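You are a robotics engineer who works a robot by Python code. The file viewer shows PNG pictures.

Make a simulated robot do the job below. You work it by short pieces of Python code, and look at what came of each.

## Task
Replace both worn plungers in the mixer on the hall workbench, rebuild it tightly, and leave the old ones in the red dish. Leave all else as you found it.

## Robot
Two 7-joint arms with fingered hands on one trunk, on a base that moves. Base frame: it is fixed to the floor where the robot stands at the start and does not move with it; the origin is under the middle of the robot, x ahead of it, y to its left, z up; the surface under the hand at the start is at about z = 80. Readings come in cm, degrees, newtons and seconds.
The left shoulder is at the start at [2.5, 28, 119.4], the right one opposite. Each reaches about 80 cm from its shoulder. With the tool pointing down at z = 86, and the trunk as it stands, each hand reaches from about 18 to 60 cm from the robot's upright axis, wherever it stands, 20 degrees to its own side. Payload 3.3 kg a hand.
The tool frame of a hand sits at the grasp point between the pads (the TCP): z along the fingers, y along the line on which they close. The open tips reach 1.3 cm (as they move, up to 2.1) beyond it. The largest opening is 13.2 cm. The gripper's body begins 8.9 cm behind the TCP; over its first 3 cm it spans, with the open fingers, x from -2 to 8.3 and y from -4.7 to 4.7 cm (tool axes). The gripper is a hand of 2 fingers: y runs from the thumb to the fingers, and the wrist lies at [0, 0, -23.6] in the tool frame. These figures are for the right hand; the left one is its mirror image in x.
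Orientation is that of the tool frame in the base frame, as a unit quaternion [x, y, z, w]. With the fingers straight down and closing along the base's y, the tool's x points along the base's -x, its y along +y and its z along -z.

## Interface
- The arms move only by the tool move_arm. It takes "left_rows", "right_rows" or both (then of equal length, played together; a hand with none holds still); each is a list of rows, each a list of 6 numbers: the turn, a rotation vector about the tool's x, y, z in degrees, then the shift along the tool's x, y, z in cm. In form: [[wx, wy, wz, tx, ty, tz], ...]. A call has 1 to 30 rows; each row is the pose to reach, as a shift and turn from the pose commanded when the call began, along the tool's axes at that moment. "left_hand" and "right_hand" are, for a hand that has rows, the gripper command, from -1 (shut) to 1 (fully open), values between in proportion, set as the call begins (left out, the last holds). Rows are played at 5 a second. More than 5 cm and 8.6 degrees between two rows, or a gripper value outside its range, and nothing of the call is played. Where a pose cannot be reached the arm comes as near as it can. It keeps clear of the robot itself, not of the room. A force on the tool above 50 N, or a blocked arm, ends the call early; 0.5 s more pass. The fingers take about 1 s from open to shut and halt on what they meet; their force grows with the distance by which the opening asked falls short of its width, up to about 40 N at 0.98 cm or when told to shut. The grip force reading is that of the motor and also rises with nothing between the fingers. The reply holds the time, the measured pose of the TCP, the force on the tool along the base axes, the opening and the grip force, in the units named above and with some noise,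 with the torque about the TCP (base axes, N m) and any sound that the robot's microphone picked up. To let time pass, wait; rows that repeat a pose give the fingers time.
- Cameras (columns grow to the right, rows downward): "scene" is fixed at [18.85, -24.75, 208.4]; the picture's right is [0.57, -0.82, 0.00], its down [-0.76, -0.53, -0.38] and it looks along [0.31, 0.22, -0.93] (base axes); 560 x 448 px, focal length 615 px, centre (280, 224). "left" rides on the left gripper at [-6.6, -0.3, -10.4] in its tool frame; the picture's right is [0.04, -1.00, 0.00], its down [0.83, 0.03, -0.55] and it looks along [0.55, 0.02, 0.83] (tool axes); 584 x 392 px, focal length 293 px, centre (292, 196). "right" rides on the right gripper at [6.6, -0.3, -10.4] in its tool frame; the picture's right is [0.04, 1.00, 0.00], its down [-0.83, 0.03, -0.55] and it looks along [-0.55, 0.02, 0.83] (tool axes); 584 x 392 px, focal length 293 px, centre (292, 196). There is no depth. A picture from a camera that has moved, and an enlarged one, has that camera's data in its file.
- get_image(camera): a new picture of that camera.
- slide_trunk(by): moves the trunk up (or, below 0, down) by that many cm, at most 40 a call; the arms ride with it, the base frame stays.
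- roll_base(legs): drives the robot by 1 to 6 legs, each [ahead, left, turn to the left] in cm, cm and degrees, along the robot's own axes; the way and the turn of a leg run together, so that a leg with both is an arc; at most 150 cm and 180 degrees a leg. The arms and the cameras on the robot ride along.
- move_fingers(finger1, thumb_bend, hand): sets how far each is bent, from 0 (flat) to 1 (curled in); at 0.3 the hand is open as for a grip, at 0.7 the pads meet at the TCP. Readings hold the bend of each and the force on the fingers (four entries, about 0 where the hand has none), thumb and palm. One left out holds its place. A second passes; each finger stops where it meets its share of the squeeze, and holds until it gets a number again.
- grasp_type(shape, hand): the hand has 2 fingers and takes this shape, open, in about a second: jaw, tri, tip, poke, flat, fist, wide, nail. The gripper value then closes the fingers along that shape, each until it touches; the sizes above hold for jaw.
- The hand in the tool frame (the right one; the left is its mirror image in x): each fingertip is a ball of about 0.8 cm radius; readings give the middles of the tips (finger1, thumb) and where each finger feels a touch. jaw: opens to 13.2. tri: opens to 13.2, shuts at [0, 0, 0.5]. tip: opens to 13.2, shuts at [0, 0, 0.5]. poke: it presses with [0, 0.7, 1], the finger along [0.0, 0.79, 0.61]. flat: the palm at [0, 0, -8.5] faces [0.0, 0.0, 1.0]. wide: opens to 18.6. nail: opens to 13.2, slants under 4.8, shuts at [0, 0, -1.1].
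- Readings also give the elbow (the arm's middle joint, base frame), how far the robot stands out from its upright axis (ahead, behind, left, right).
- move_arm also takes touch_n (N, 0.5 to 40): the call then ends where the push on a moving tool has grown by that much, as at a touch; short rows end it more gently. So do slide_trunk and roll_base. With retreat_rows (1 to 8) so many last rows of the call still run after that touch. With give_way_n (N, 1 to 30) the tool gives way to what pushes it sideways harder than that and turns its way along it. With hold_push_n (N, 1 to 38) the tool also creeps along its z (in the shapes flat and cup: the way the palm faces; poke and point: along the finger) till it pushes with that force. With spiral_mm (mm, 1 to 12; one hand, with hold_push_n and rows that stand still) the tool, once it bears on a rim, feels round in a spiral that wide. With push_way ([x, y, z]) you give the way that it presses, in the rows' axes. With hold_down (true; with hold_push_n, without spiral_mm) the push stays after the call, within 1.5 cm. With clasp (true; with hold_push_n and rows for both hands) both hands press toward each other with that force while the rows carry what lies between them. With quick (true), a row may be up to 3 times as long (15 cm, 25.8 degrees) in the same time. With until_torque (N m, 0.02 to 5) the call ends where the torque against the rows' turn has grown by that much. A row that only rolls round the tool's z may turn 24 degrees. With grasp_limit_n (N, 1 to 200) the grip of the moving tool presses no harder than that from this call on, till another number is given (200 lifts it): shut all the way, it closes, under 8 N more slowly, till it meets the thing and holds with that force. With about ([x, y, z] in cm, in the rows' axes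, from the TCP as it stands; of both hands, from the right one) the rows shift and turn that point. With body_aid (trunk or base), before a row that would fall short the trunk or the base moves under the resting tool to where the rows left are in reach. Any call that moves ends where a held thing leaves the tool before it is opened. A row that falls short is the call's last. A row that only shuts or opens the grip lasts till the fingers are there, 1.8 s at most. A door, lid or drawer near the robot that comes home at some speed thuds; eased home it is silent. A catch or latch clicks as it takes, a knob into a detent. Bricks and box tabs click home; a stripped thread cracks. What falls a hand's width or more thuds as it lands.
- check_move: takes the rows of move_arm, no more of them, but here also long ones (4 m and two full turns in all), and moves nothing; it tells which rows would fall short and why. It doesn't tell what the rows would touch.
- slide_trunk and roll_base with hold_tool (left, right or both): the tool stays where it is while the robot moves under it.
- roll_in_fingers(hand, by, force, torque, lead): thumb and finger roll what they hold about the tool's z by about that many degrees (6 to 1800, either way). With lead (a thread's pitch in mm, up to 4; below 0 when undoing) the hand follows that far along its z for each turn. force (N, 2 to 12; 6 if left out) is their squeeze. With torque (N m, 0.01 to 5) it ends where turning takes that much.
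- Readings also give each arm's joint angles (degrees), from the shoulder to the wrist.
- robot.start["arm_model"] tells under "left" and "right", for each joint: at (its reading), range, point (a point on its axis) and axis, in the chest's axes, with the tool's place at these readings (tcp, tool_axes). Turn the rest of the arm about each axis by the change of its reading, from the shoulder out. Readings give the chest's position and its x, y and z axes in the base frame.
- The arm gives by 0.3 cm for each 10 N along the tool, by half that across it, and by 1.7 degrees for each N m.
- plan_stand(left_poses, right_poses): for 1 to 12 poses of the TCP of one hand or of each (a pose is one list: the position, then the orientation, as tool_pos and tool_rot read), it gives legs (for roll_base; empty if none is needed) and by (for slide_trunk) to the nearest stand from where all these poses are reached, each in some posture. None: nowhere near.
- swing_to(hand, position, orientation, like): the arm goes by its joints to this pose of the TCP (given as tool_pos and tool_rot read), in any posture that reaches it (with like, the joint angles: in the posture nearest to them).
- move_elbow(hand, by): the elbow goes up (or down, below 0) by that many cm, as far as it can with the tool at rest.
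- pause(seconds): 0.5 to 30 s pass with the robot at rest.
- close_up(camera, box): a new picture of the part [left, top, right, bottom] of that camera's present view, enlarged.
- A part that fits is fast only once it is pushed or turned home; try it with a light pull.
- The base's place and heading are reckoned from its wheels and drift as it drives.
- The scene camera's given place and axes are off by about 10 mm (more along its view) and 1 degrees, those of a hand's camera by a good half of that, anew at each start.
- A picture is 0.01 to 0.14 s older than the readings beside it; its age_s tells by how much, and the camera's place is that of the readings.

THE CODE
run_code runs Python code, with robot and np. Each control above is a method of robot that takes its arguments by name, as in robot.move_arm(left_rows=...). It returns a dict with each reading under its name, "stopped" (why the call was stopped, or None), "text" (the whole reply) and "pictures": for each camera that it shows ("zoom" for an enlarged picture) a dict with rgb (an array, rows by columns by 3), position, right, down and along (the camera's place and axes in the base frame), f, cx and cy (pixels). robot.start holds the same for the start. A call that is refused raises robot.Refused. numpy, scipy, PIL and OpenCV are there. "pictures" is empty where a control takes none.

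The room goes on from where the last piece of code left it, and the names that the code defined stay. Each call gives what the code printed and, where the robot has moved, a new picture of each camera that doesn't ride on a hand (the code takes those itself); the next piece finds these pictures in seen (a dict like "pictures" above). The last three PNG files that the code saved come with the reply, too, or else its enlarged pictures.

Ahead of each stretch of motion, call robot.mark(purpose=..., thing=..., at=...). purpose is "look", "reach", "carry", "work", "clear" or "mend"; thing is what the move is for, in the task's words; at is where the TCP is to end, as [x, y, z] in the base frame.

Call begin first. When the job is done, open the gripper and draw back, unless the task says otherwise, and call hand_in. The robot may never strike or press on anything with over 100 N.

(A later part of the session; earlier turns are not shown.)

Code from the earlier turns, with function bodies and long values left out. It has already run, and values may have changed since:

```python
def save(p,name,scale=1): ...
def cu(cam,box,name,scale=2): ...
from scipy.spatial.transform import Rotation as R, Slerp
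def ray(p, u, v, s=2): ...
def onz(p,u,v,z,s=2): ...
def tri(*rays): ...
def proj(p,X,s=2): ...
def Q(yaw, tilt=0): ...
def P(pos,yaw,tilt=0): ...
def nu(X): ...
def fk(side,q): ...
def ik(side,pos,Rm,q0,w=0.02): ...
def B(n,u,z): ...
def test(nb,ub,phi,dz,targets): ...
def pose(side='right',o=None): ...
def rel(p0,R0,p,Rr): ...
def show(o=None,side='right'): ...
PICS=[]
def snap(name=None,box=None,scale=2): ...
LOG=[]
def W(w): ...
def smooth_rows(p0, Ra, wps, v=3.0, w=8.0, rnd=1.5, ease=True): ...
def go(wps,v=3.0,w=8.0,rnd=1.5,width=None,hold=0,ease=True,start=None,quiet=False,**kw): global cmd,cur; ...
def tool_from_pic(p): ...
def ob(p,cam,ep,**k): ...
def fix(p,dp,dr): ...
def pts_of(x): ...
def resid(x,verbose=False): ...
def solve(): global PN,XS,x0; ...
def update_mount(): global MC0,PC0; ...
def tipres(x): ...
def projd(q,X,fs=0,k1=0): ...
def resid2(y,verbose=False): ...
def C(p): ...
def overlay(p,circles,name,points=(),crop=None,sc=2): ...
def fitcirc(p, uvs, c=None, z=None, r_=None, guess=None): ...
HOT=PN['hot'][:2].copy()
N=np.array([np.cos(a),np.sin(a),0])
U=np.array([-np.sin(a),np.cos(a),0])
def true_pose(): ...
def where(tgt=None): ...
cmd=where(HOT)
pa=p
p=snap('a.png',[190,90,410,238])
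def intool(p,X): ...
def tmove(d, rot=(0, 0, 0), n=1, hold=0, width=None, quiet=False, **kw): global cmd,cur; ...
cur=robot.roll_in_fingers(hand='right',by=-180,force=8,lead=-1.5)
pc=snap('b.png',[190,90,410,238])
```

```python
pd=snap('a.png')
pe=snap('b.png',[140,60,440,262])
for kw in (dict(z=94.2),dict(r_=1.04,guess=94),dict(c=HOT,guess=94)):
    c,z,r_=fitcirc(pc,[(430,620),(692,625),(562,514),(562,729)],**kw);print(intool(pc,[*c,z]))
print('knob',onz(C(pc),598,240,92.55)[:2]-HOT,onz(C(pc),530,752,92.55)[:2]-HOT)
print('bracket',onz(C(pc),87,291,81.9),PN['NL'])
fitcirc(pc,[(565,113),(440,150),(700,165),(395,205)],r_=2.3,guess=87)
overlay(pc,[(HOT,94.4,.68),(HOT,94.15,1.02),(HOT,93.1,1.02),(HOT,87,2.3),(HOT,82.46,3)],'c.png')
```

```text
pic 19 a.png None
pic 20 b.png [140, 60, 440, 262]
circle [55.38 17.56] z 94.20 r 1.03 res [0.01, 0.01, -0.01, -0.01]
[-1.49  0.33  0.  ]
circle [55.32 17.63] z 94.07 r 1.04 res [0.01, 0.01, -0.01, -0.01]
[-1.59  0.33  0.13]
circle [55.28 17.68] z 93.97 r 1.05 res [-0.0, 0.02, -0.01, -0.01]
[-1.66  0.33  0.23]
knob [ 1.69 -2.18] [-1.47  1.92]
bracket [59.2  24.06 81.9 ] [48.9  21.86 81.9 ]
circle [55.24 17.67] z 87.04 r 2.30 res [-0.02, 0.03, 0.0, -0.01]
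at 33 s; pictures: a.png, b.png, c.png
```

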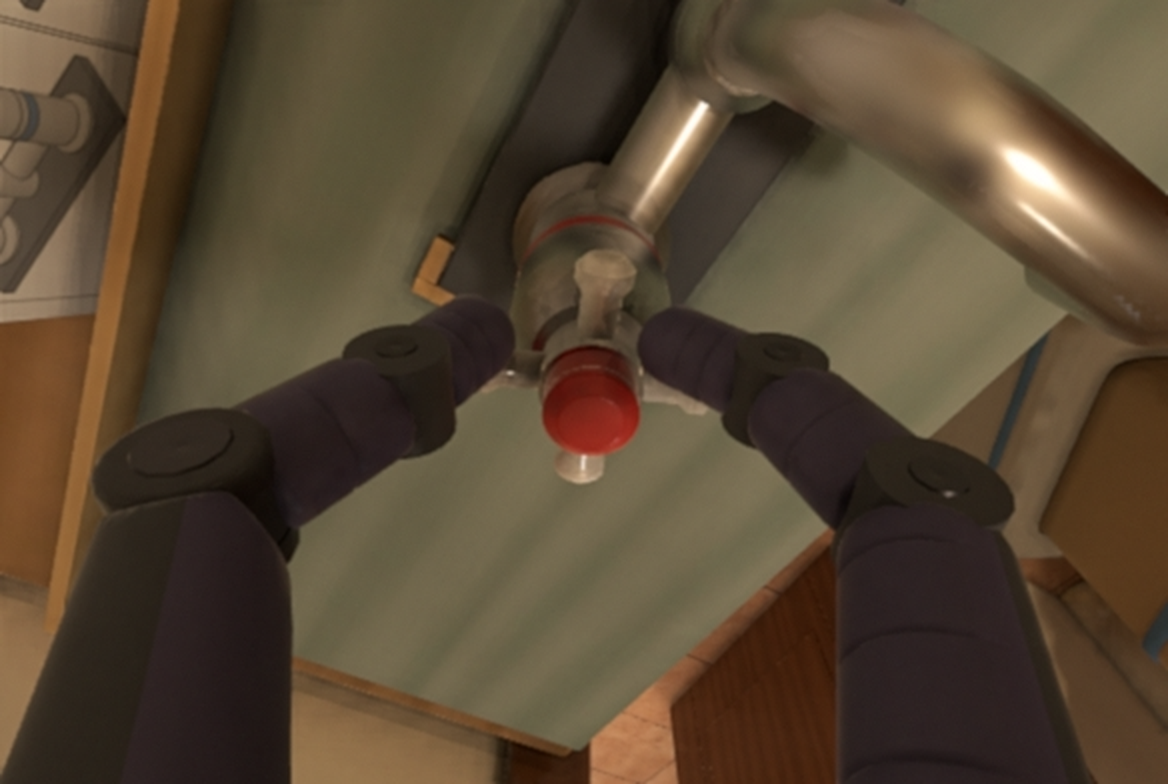

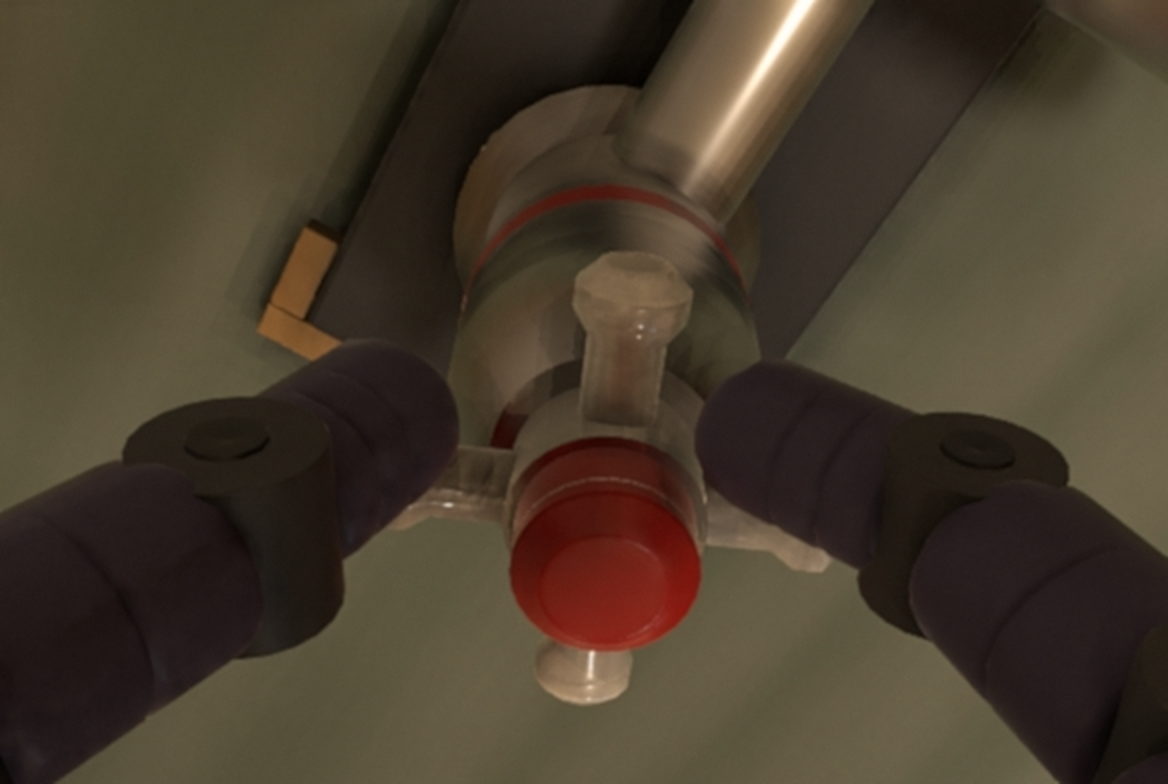

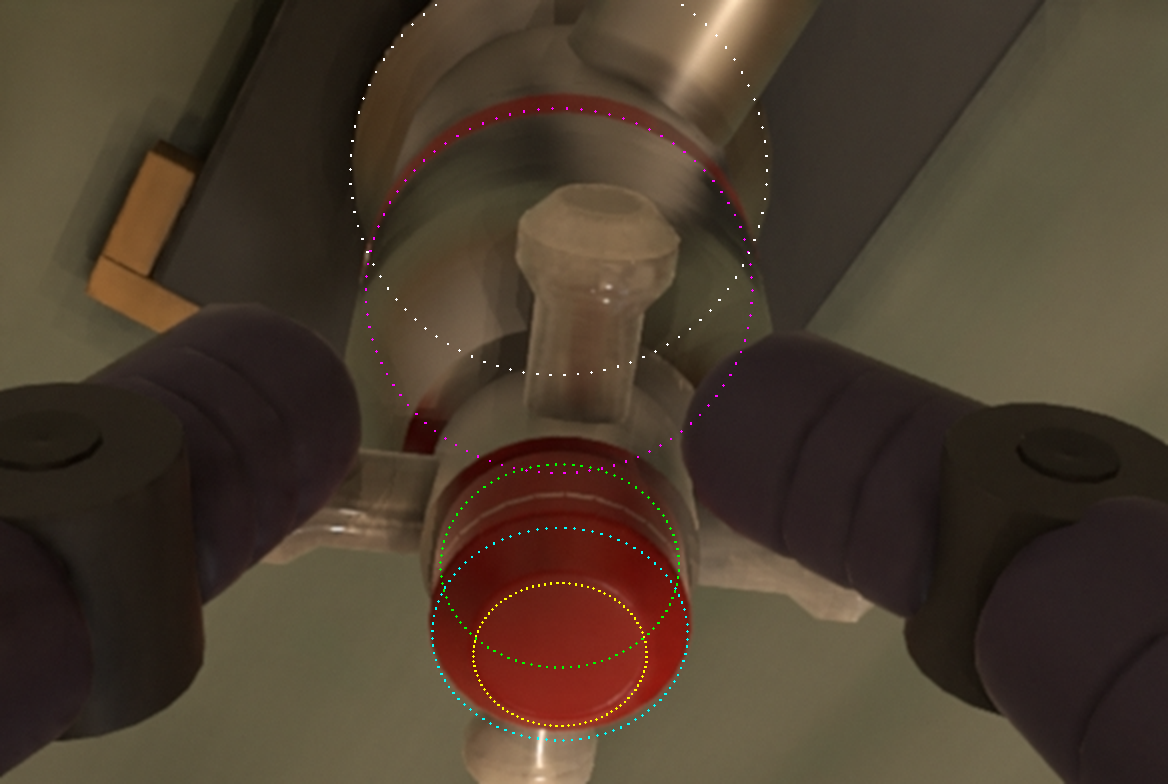

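```python
ob(pc,'r',1,hot=(561,644),FL=(87,291)); ob(pa,'r',1,hot=(537,459),FL=(1079,33))
update_mount(); solve()
HOT=PN['hot'][:2].copy();COLD=PN['cold'][:2].copy()
robot.mark(purpose='mend',thing='red cap: centre the fingers on it again',at=[*HOT,94.3])
cmd=where(HOT)
go([([cmd[0][0]-0.1,cmd[0][1]+0.1,95.3],cmd[1]),([*HOT,95.5],Q(100)),([*HOT,95.5],Q(10)),([*HOT,95.2],Q(-7.3))],v=1.0,w=8.3,rnd=0.3,width=3.6)
where(HOT)
pa=snap('a.png',[190,90,410,238])
overlay(pa,[(HOT,PN['hot'][2],.7),(HOT,PN['hot'][2]-.27,1.04)],'b.png')
```

```text
[  6.65  -0.32 -10.5 ] 7 [[0.0405, 0.9992, 0.0003], [-0.8328, 0.0339, -0.5526], [-0.5521, 0.0221, 0.8335]]
cost 43.5675876498865
mount [ 0.2   0.49  1.01 -0.04 -0.21  0.44] [0.04 0.06 0.09 0.08 0.14 0.17]
scene [-0.03 -0.51 -1.01 -0.21  0.71  0.68] drift [0.12 0.08 0.4 ]
mixer [57.07 10.07  0.23 81.65 13.33  5.3   7.82 94.28] [0.03 0.03 0.   0.14 0.04 0.02 0.03 0.12] 13.044216437512114
pl [ 53.94 -31.17  75.75 -14.45  84.46  81.5 ] [0.17 0.14 0.15 0.11 0.15 0.15]
{'NL': array([48.89, 21.86, 81.65]), 'FL': array([59.22, 24.25, 81.65]), 'NR': array([54.91, -4.11, 81.65]), 'FR': array([65.24, -1.71, 81.65]), 'hot': array([55.3 , 17.65, 94.28]), 'cold': array([58.83,  2.41, 94.28]), 'fp': array([ 53.94, -31.17,  84.46]), 'rp': array([ 75.75, -14.45,  84.46]), 'fd': array([ 53.94, -31.17,  81.5 ]), 'rd': array([ 75.75, -14.45,  81.5 ])}
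   true [56.59 16.69 94.24] yaw 131.9 z [0.0377, -0.0246, -0.999] off [ 1.29 -0.95] tool-frame [ 1.57 -0.32]
t 37.7 stop: None | pos [55.19 17.86 95.24] yaw -7.7 z [0.004, -0.006, -1.0] F [0.2, -0.9, 0.0] M [0.03, -0.03, 0.0] w 3.49 gf 0.0 tips [[-0.01, 2.6, 0.49], [0.0, -2.71, 0.44]] ff [0.0, 0.1, 0.0, 0.1, 0.0, 0.0] q [114.2, 18.8, -122.0, 72.3, -73.5, 27.4, 107.4]
   >> right joints allow a turn about the tool's z of: [70.0, -290.0]
    err [-0.11  0.21  0.04] [-0.36 -0.21 -0.38] rows 19
   true [55.36 17.73 95.23] yaw -7.7 z [0.0062, -0.0037, -1.0] off [0.06 0.08] tool-frame [-0.05  0.09]
pic 23 a.png [190, 90, 410, 238]
at 38 s; pictures: scene, a.png, b.png
```

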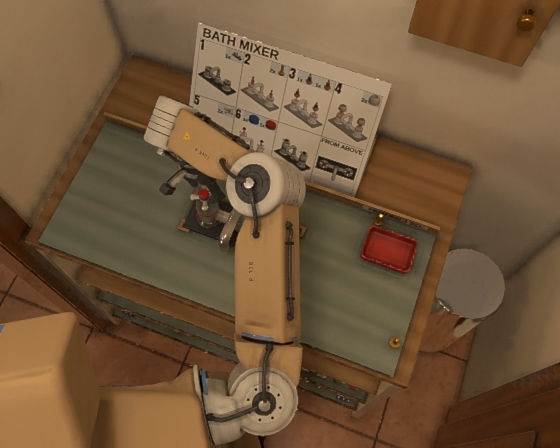

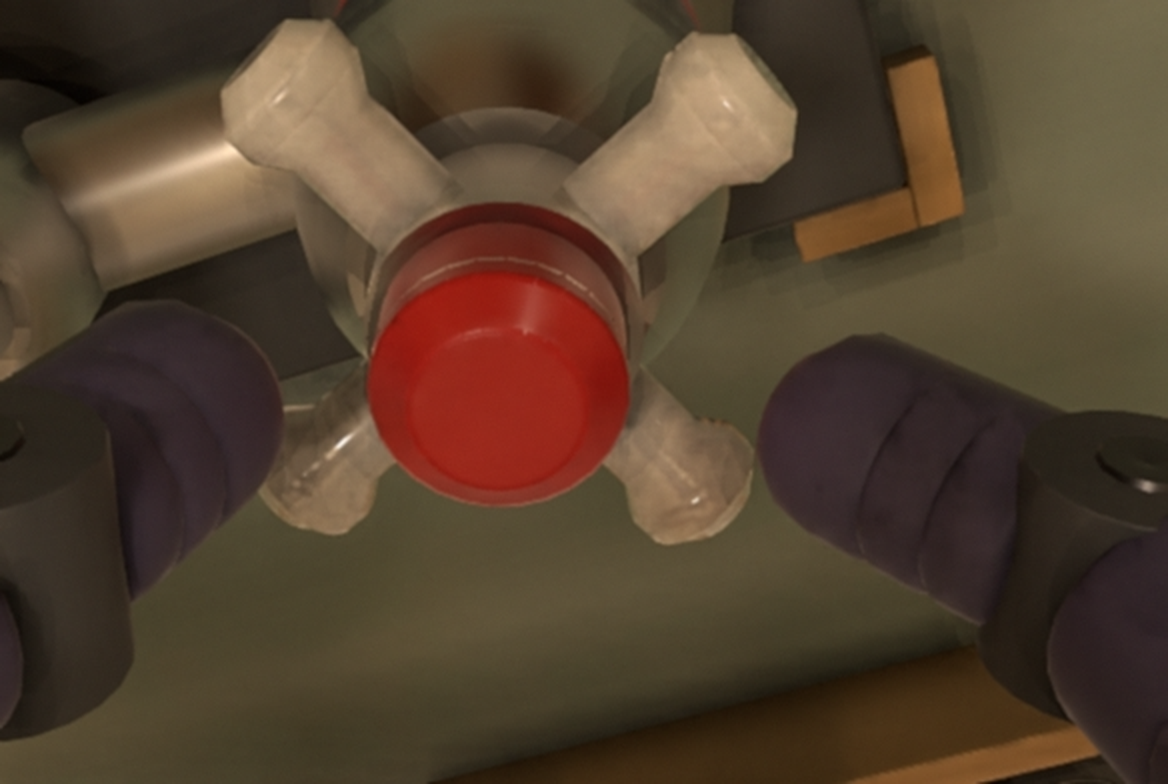

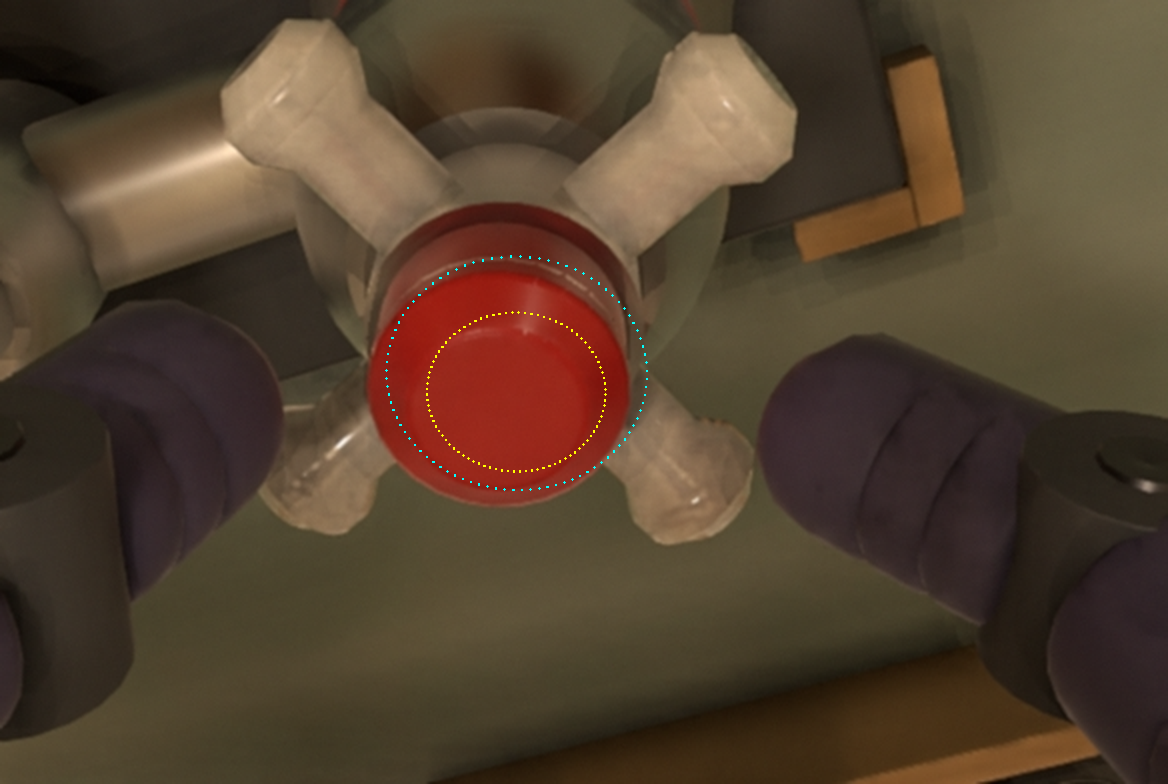

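```python
c,z,r_=fitcirc(pa,[(369,385),(629,391),(499,271),(499,506)],r_=1.04,guess=94);d=intool(pa,[*c,z]);print(d)
# rim is d[2] below the TCP; put the tip centres 0.4 under the rim
tmove([d[0],d[1],d[2]-0.1],n=2,hold=1)
tmove([0,0,0],hold=1,width=0,grasp_limit_n=20)
pb=snap('a.png',[190,90,410,238])
robot.mark(purpose='work',thing='red cap: light pull to see whether it is pressed or screwed on',at=[*HOT,94.5])
tmove([0,0,-0.3],n=3,hold=2,touch_n=8)
print(cur.get('right_mean force'))
pc=snap('b.png',[190,90,410,238])
```

```text
circle [55.35 17.5 ] z 94.15 r 1.04 res [-0.01, -0.01, 0.01, 0.01]
[-0.02 -0.22  1.08]
t 38.3 stop: None | pos [55.24 17.64 94.3 ] yaw -7.6 z [0.004, -0.004, -1.0] F [0.4, -0.5, 0.6] M [0.01, 0.02, 0.0] w 3.49 gf 0.0 tips [[-0.01, 2.6, 0.49], [0.0, -2.71, 0.44]] ff [0.0, 0.0, 0.0, 0.0, 0.1, 0.0] q [113.1, 19.6, -121.7, 73.6, -72.8, 25.9, 108.1]
   >> right joints allow a turn about the tool's z of: [70.0, -290.0]
t 40.2 stop: None | pos [55.07 17.51 94.07] yaw -7.5 z [0.004, -0.004, -1.0] F [-1.4, -1.6, -0.6] M [-0.02, 0.0, 0.04] w 1.61 gf 19.6 tips [[0.03, 1.57, 0.47], [-0.01, -1.37, 0.39]] ff [17.7, 0.0, 0.1, 0.0, 19.0, 0.0] q [113.0, 19.7, -121.7, 73.7, -72.7, 25.8, 108.0]
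   >> right joints allow a turn about the tool's z of: [70.0, -290.0]
pic 24 a.png [190, 90, 410, 238]
t 42.1 stop: None | pos [55.18 17.57 94.4 ] yaw -7.6 z [0.006, -0.004, -1.0] F [-0.5, 0.0, 0.6] M [0.0, 0.01, 0.01] w 1.62 gf 19.9 tips [[-0.06, 1.55, 0.41], [-0.01, -1.37, 0.39]] ff [18.6, 0.0, 0.0, 0.0, 18.1, 0.0] q [113.4, 19.7, -121.6, 73.6, -73.0, 26.0, 107.9]
   >> right joints allow a turn about the tool's z of: [70.0, -290.0]
   >> heard: pop
[0.21, 0.12, 0.02]
pic 25 b.png [190, 90, 410, 238]
at 42 s; pictures: scene, a.png, b.png
```

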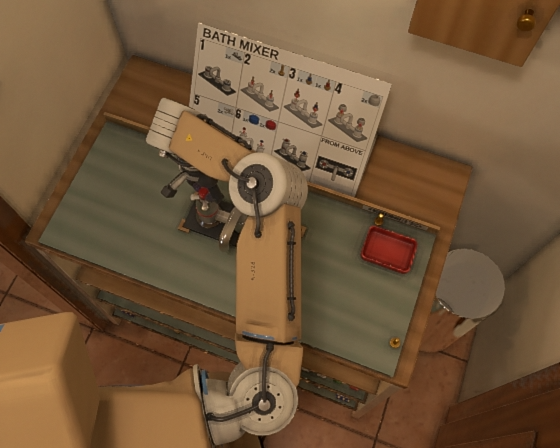

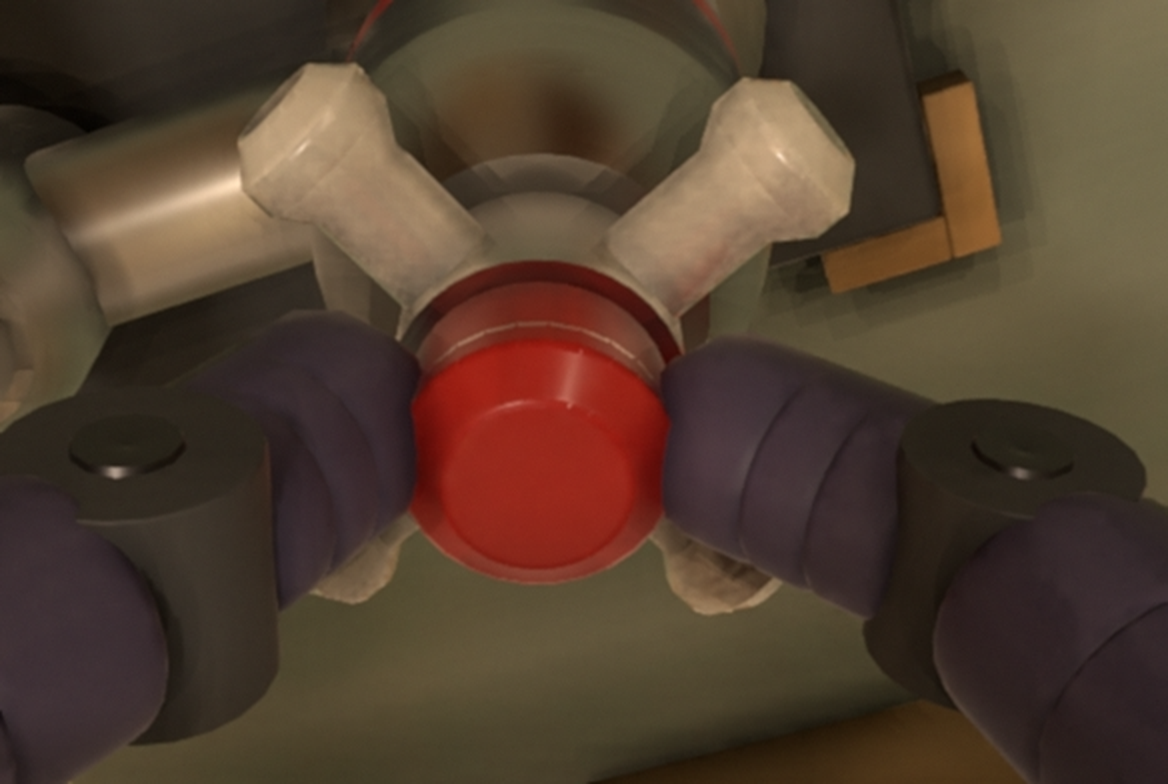

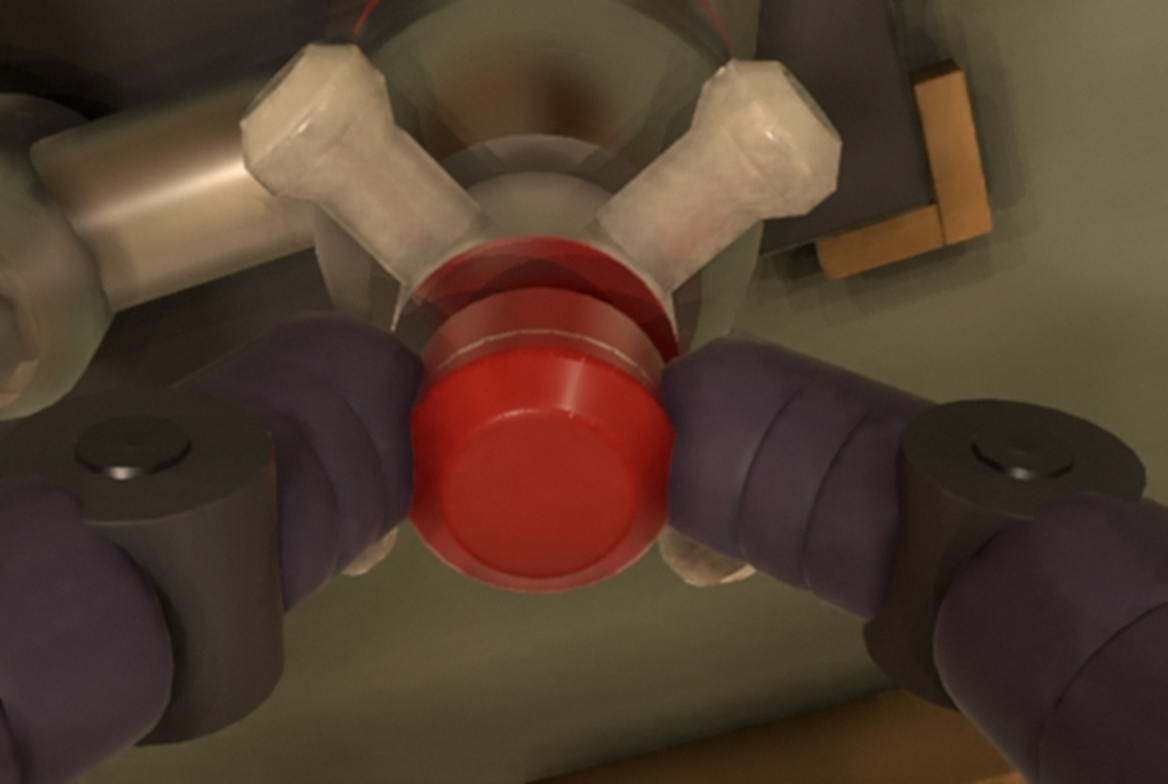

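```python
def B(n,u,z): return N*n+U*u+np.array([0,0,z])
print(nu(np.r_[HOT,0]),nu(np.r_[COLD,0]))
c,z,r_=fitcirc(pc,[(411,470),(675,474),(541,349),(541,593)],r_=1.04,guess=94);print(intool(pc,[*c,z]))
PARK={}
cmd=(0.5*(cmd[0]+pose()[0]),cmd[1]);print(cmd[0])
tg=B(48,5.5,83.6)
robot.mark(purpose='carry',thing='red cap to the mat',at=list(B(48,5.5,82.2)))
go([([cmd[0][0],cmd[0][1],96.8],Q(-7.5)),(B(50,5.3,96.8),Q(5)),(B(48,5.5,92),Q(13)),(tg,Q(13))],v=2.8,rnd=1.0)
pa=snap('a.png')
```

```text
[57.87  4.59  0.  ] [ 57.84 -11.05   0.  ]
circle [55.52 17.63] z 94.17 r 1.04 res [-0.04, -0.04, 0.04, 0.03]
[-0.29  0.13  0.25]
[55.24 17.5  94.46]
t 45.1 stop: None | pos [45.57 16.32 83.72] yaw 12.6 z [0.005, -0.008, -1.0] F [-0.7, 0.3, 0.8] M [0.02, 0.05, -0.01] w 1.61 gf 20.2 tips [[-0.06, 1.55, 0.41], [-0.01, -1.37, 0.39]] ff [18.5, 0.0, 0.0, 0.1, 18.0, 0.1] q [102.6, 18.1, -121.3, 94.3, -61.9, 8.3, 111.0]
   >> right joints allow a turn about the tool's z of: [70.0, -290.0]
    err [0.08 0.04 0.12] [-0.43 -0.28 -0.37] rows 10
pic 26 a.png None
at 45 s; pictures: scene, a.png
```

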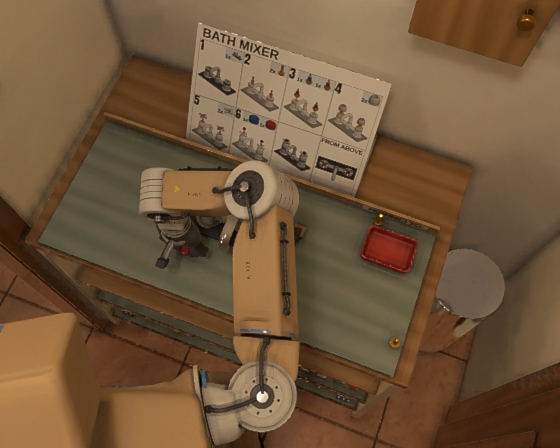

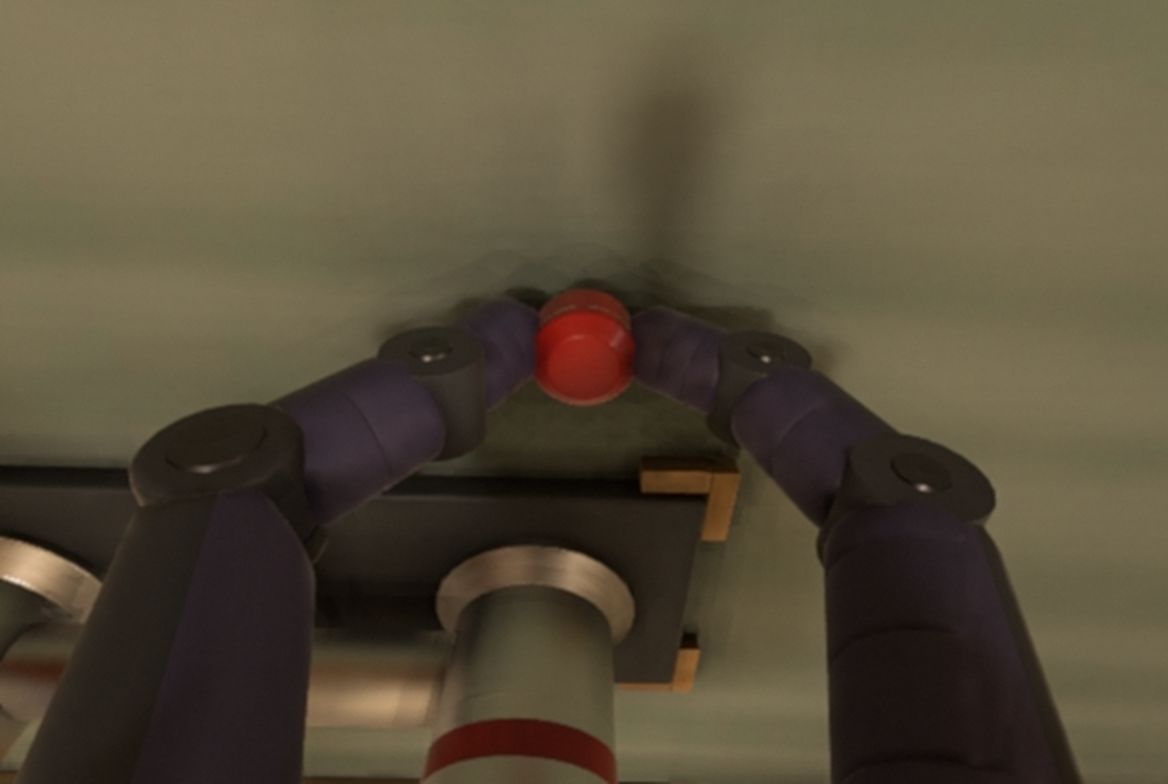

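```python
def meas():
    a,Ra=pose();b,Rb=true_pose();return (a+b)/2,R.concatenate([Ra,Rb]).mean()
def sync(k=0.6):
    global cmd
    m,Rm=meas();cmd=(cmd[0]+k*(m-cmd[0]),R.from_rotvec(k*(Rm*cmd[1].inv()).as_rotvec())*cmd[1])
sync(0.8)
def lower(dist,step=0.2,touch=3,yaw=None,**kw):
    tgt=cmd[0]-[0,0,dist]
    x=cmd[1].apply([-1,0,0]);y=np.degrees(np.arctan2(x[1],x[0])) if yaw is None else yaw
    go([(tgt,Q(y))],v=step,ease=False,touch_n=touch,**kw)
    if cur['stopped']: sync(0.5)
lower(2.0,step=0.2)
pa=snap('a.png',[190,90,410,238])
```

```text
t 47.2 stop: stopped in row 8 (right hand): the force on the tool changed by as much as was asked; the commanded pose now lies on the row's line, as far along as the tool got | pos [45.49 16.29 82.63] yaw 12.5 z [0.0, -0.002, -1.0] F [-0.4, -0.3, 0.8] M [-0.05, 0.0, -0.01] w 1.62 gf 19.9 tips [[-0.06, 1.55, 0.41], [-0.01, -1.23, 0.41]] ff [19.8, 0.1, 0.1, 0.0, 20.4, 0.0] q [101.0, 18.2, -121.6, 93.4, -61.0, 7.4, 110.2]
   >> right joints allow a turn about the tool's z of: [70.0, -290.0]
   >> stopped in row 8 (right hand): the force on the tool changed by as much as was asked; the commanded pose now lies on the row's line, as far along as the tool got
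    err [-0.11 -0.06  0.95] [-0.11 -0.01 -0.21] rows 11
pic 29 a.png [190, 90, 410, 238]
at 47 s; pictures: scene, a.png
```

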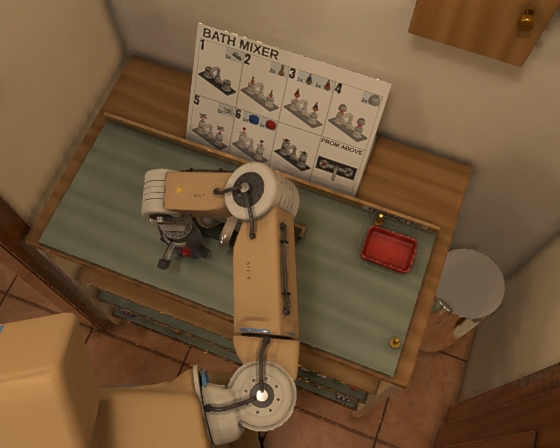

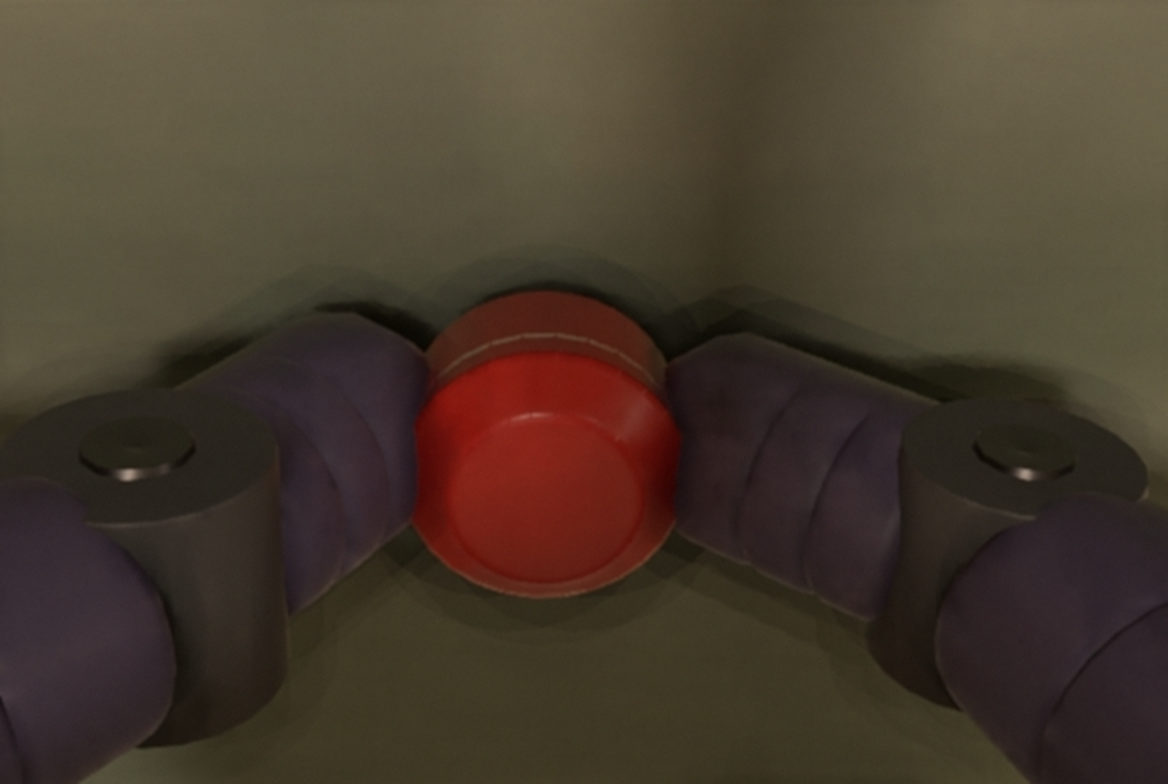

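```python
MAT=81.3
def release(width,hold=1):
    tmove([0,0,0],hold=hold,width=width)
PARK['cap_hot']=(cmd[0].copy(),13.0)
robot.mark(purpose='clear',thing='red cap on the mat',at=list(cmd[0]))
release(3.6)
pb=snap('b.png',[190,90,410,238])
robot.mark(purpose='reach',thing='hot handle',at=[*HOT,93.0])
go([(cmd[0]+[0,0,9],Q(13)),(B(50,5.3,97),Q(3)),([*HOT,97],Q(-7.3)),([*HOT,95.2],Q(-7.3))],v=3.2,rnd=1.2,hold=1)
sync()
pa=snap('a.png',[190,90,410,238])
```

```text
t 49.1 stop: None | pos [45.57 16.33 82.73] yaw 12.5 z [0.0, 0.0, -1.0] F [0.6, -0.1, 2.2] M [0.03, 0.02, -0.03] w 3.65 gf 0.1 tips [[0.04, 2.58, 0.57], [-0.04, -2.85, 0.45]] ff [1.7, 0.0, 0.0, 0.0, 0.0, 0.1] q [101.1, 18.3, -121.5, 93.5, -61.0, 7.4, 110.2]
   >> right joints allow a turn about the tool's z of: [70.0, -290.0]
pic 30 b.png [190, 90, 410, 238]
t 51.4 stop: None | pos [55.37 17.68 95.21] yaw -7.0 z [-0.004, 0.002, -1.0] F [0.6, -0.1, 0.0] M [-0.01, 0.02, -0.01] w 3.53 gf 0.1 tips [[-0.04, 2.6, 0.61], [-0.01, -2.77, 0.5]] ff [0.0, 0.0, 0.0, 0.1, 0.0, 0.0] q [116.0, 19.0, -125.2, 74.0, -70.1, 29.4, 108.4]
   >> right joints allow a turn about the tool's z of: [70.0, -290.0]
    err [0.07 0.03 0.01] [0.13 0.22 0.3 ] rows 10
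pic 32 a.png [190, 90, 410, 238]
at 51 s; pictures: scene, b.png, a.png
```

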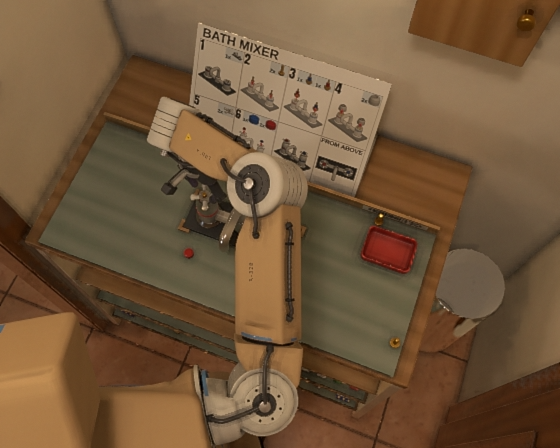

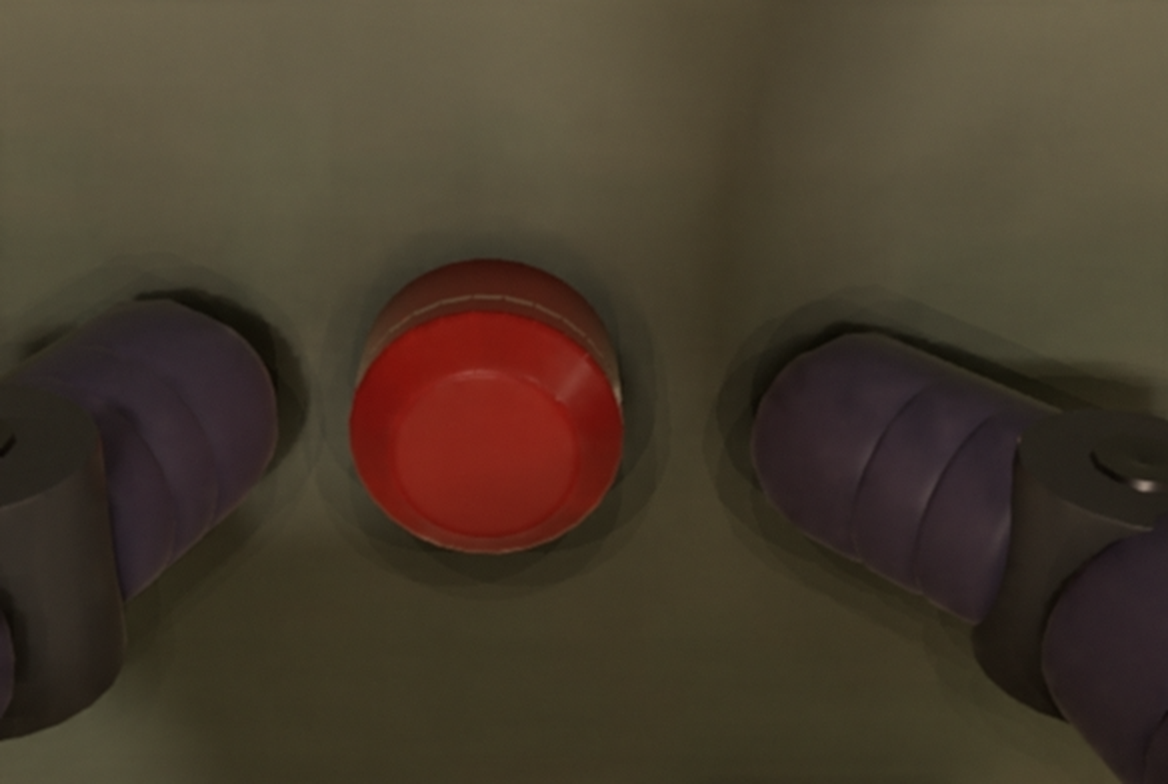

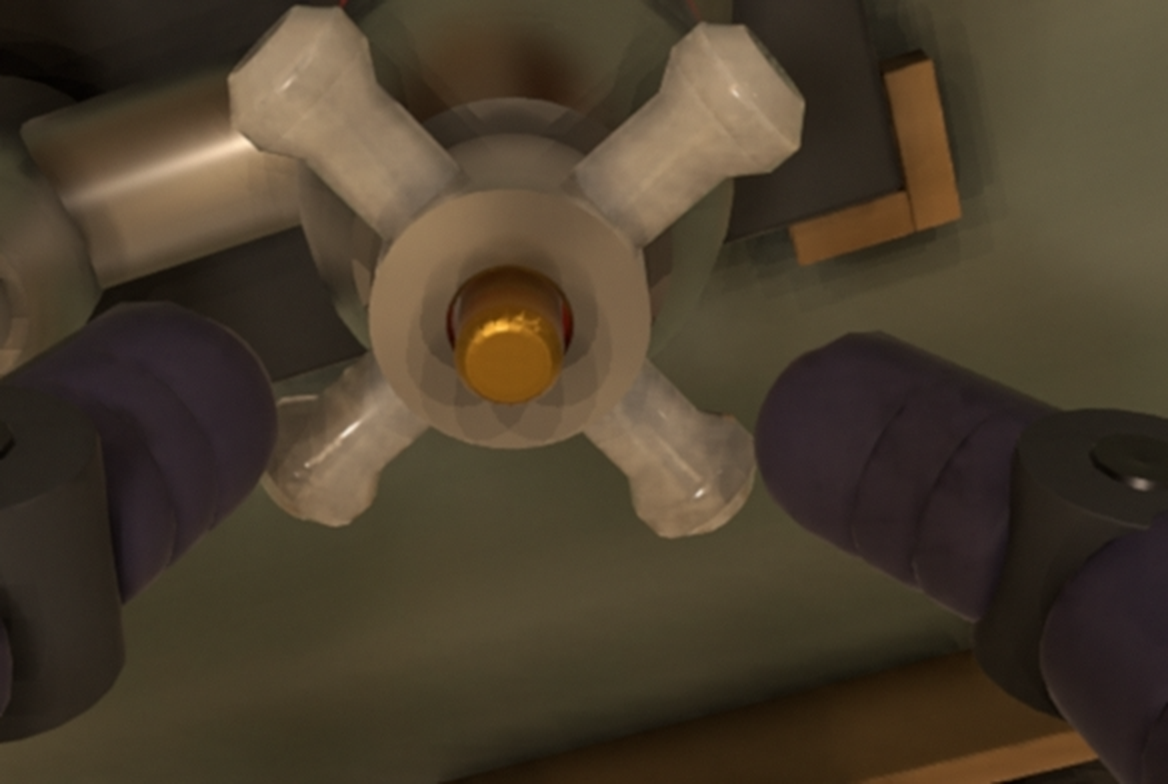

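```python
c,z,r_=fitcirc(pb,[(350,428),(624,432),(487,311),(487,554)],z=MAT+1.0);CAPH=c.copy();print(intool(pb,[*c,z]))
c,z,r_=fitcirc(pa,[(369,315),(651,325),(510,190),(510,449)],z=93.0);d=intool(pa,[*c,z]);print(d)
fitcirc(pa,[(446,325),(574,325),(510,265)],z=93.0)
fitcirc(pa,[(455,355),(564,358),(510,404),(510,308)],c=c,guess=94)
tmove([d[0],d[1],d[2]+0.0],n=3,hold=1)
robot.mark(purpose='carry',thing='hot handle off the spindle to the mat',at=list(B(48.5,15.5,82.7)))
tmove([0,0,0],hold=1,width=0,grasp_limit_n=12)
pb=snap('a.png',[190,90,410,238])
sync(0.5)
```

```text
circle [45.82 16.14] z 82.30 r 1.04 res [-0.01, -0.01, 0.01, 0.0]
[-0.01 -0.3   0.34]
circle [55.36 17.69] z 93.00 r 1.20 res [0.0, 0.0, -0.0, -0.0]
[ 0.06 -0.16  2.19]
circle [55.35 17.69] z 93.00 r 0.55 res [-0.0, -0.0, 0.0]
circle [55.36 17.69] z 93.60 r 0.44 res [0.0, 0.01, -0.01, -0.01]
t 52.3 stop: None | pos [55.31 17.64 92.94] yaw -7.0 z [-0.002, 0.002, -1.0] F [0.3, 0.7, 0.6] M [0.01, 0.02, -0.04] w 3.53 gf 0.0 tips [[-0.04, 2.6, 0.61], [-0.01, -2.77, 0.5]] ff [0.1, 0.1, 0.0, 0.0, 0.1, 0.1] q [113.3, 19.8, -124.8, 75.0, -68.4, 26.6, 109.3]
   >> right joints allow a turn about the tool's z of: [70.0, -290.0]
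t 54.2 stop: None | pos [55.32 17.67 92.94] yaw -7.0 z [-0.002, 0.004, -1.0] F [0.8, 0.6, -0.1] M [0.01, 0.01, 0.0] w 1.92 gf 12.3 tips [[0.08, 1.76, 0.49], [0.01, -1.8, 0.44]] ff [11.6, 0.0, 0.1, 0.0, 10.8, 0.0] q [113.3, 19.9, -124.8, 75.0, -68.4, 26.5, 109.4]
   >> right joints allow a turn about the tool's z of: [70.0, -290.0]
pic 33 a.png [190, 90, 410, 238]
at 54 s; pictures: scene, a.png
```

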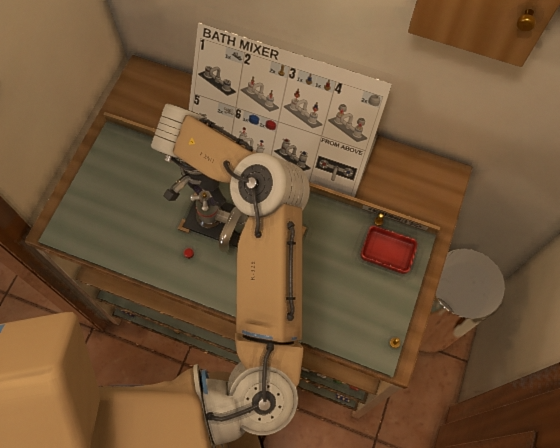

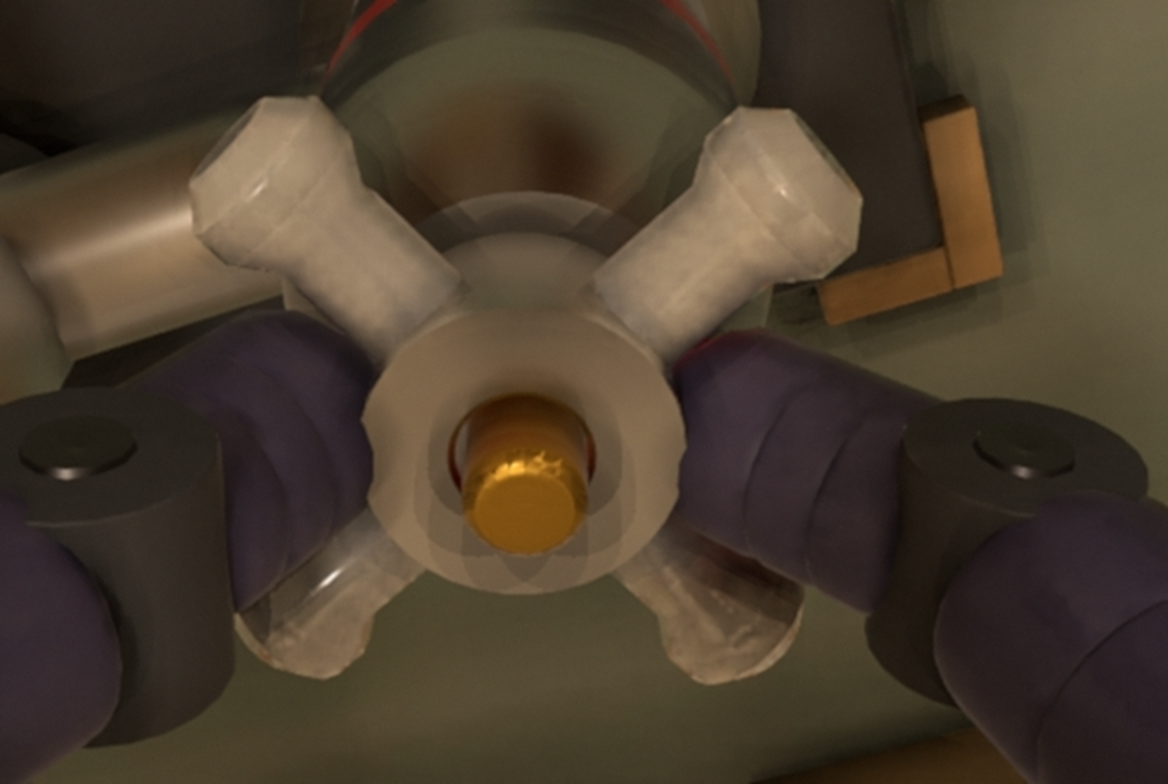

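```python
HGRIP=cmd[0].copy();print(HGRIP)
go([(cmd[0]+[0,0,2.8],Q(-7.1))],v=0.45,ease=False,touch_n=10)
pa=snap('a.png',[190,60,410,208])
```

```text
[55.32 17.61 92.99]
t 56.1 stop: None | pos [55.17 17.58 95.74] yaw -6.9 z [0.002, -0.002, -1.0] F [-0.3, 0.2, 0.3] M [0.03, 0.02, -0.02] w 1.91 gf 5.3 tips [[-0.02, 1.63, 0.54], [-0.01, -1.88, 0.47]] ff [5.2, 0.0, 0.0, 0.1, 5.3, 0.0] q [116.5, 19.2, -124.3, 74.4, -71.6, 29.2, 108.1]
   >> right joints allow a turn about the tool's z of: [70.0, -290.0]
    err [-0.15 -0.03 -0.05] [-0.12 -0.11  0.22] rows 7
pic 35 a.png [190, 60, 410, 208]
at 56 s; pictures: scene, a.png
```

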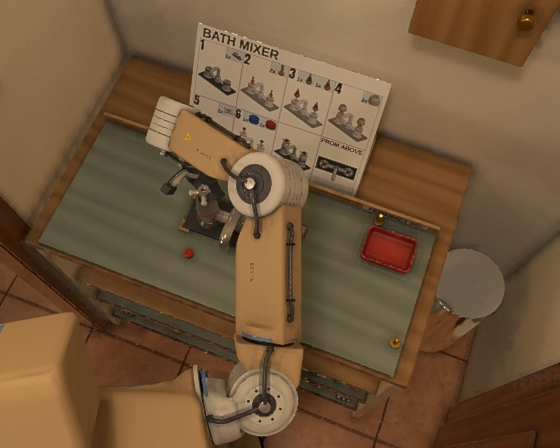

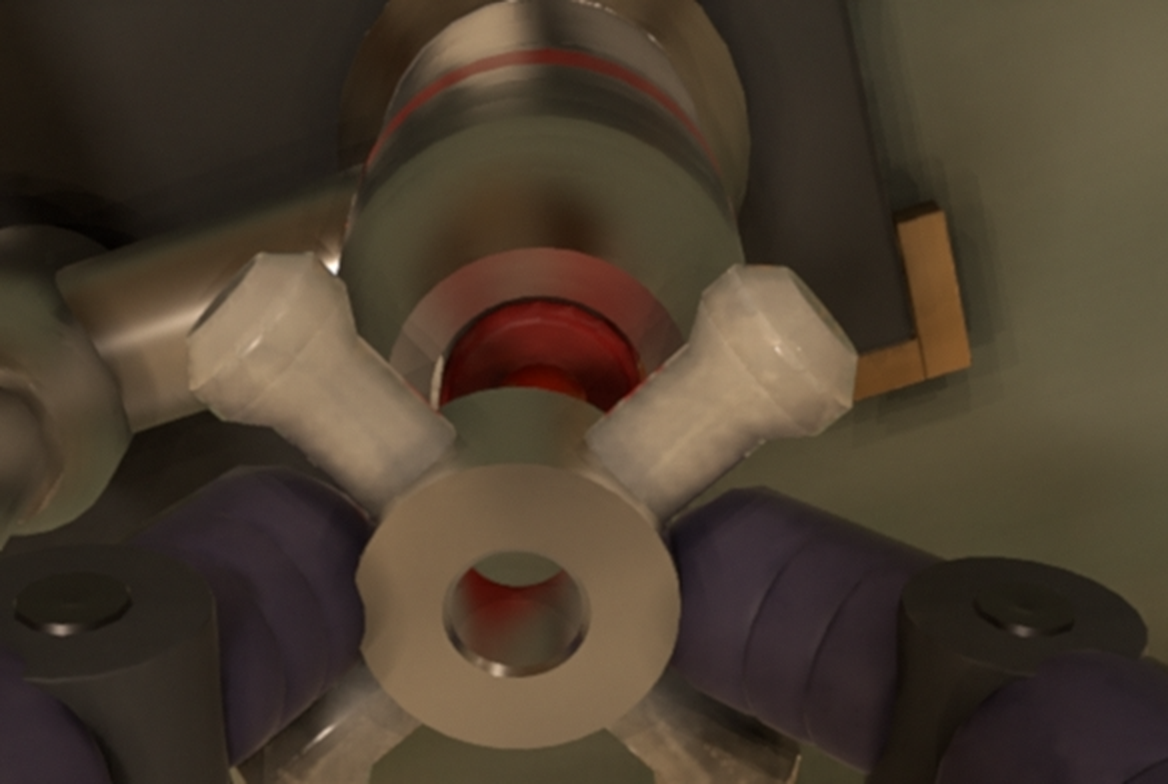

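```python
sync(0.4)
go([(B(52,11,96.2),Q(-7)),(B(48.5,15,91),Q(-7)),(B(48.5,15,83.5),Q(-7))],v=2.8,rnd=1.5)
sync(0.5)
lower(1.4,step=0.2,touch=2.5)
pa=snap('a.png',[190,90,410,238])
```

```text
t 59.0 stop: None | pos [43.54 25.6  83.62] yaw -6.9 z [0.002, -0.002, -1.0] F [-0.3, 0.3, -0.9] M [0.03, -0.01, 0.0] w 1.8 gf 5.3 tips [[-0.02, 1.63, 0.54], [0.02, -1.79, 0.5]] ff [5.5, 0.0, 0.0, 0.0, 5.6, 0.1] q [98.4, -0.8, -121.6, 64.1, -63.7, 19.4, 122.8]
   >> right joints allow a turn about the tool's z of: [60.0, -310.0]
    err [-0.27 -0.05  0.12] [-0.12 -0.11  0.12] rows 10
t 60.8 stop: stopped in row 6 (right hand): the force on the tool changed by as much as was asked; the commanded pose now lies on the row's line, as far along as the tool got | pos [43.7  25.8  82.79] yaw -6.9 z [0.002, -0.002, -1.0] F [0.4, -0.9, -1.2] M [-0.01, 0.01, -0.01] w 1.87 gf 6.8 tips [[-0.05, 1.73, 0.53], [0.02, -1.79, 0.5]] ff [6.9, 0.1, 0.0, 0.1, 6.8, 0.0] q [97.2, -1.3, -122.1, 62.6, -63.2, 19.2, 122.2]
   >> right joints allow a turn about the tool's z of: [60.0, -310.0]
   >> stopped in row 6 (right hand): the force on the tool changed by as much as was asked; the commanded pose now lies on the row's line, as far along as the tool got
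    err [-0.02  0.17  0.65] [-0.12 -0.11  0.11] rows 8
pic 39 a.png [190, 90, 410, 238]
at 61 s; pictures: scene, a.png
```

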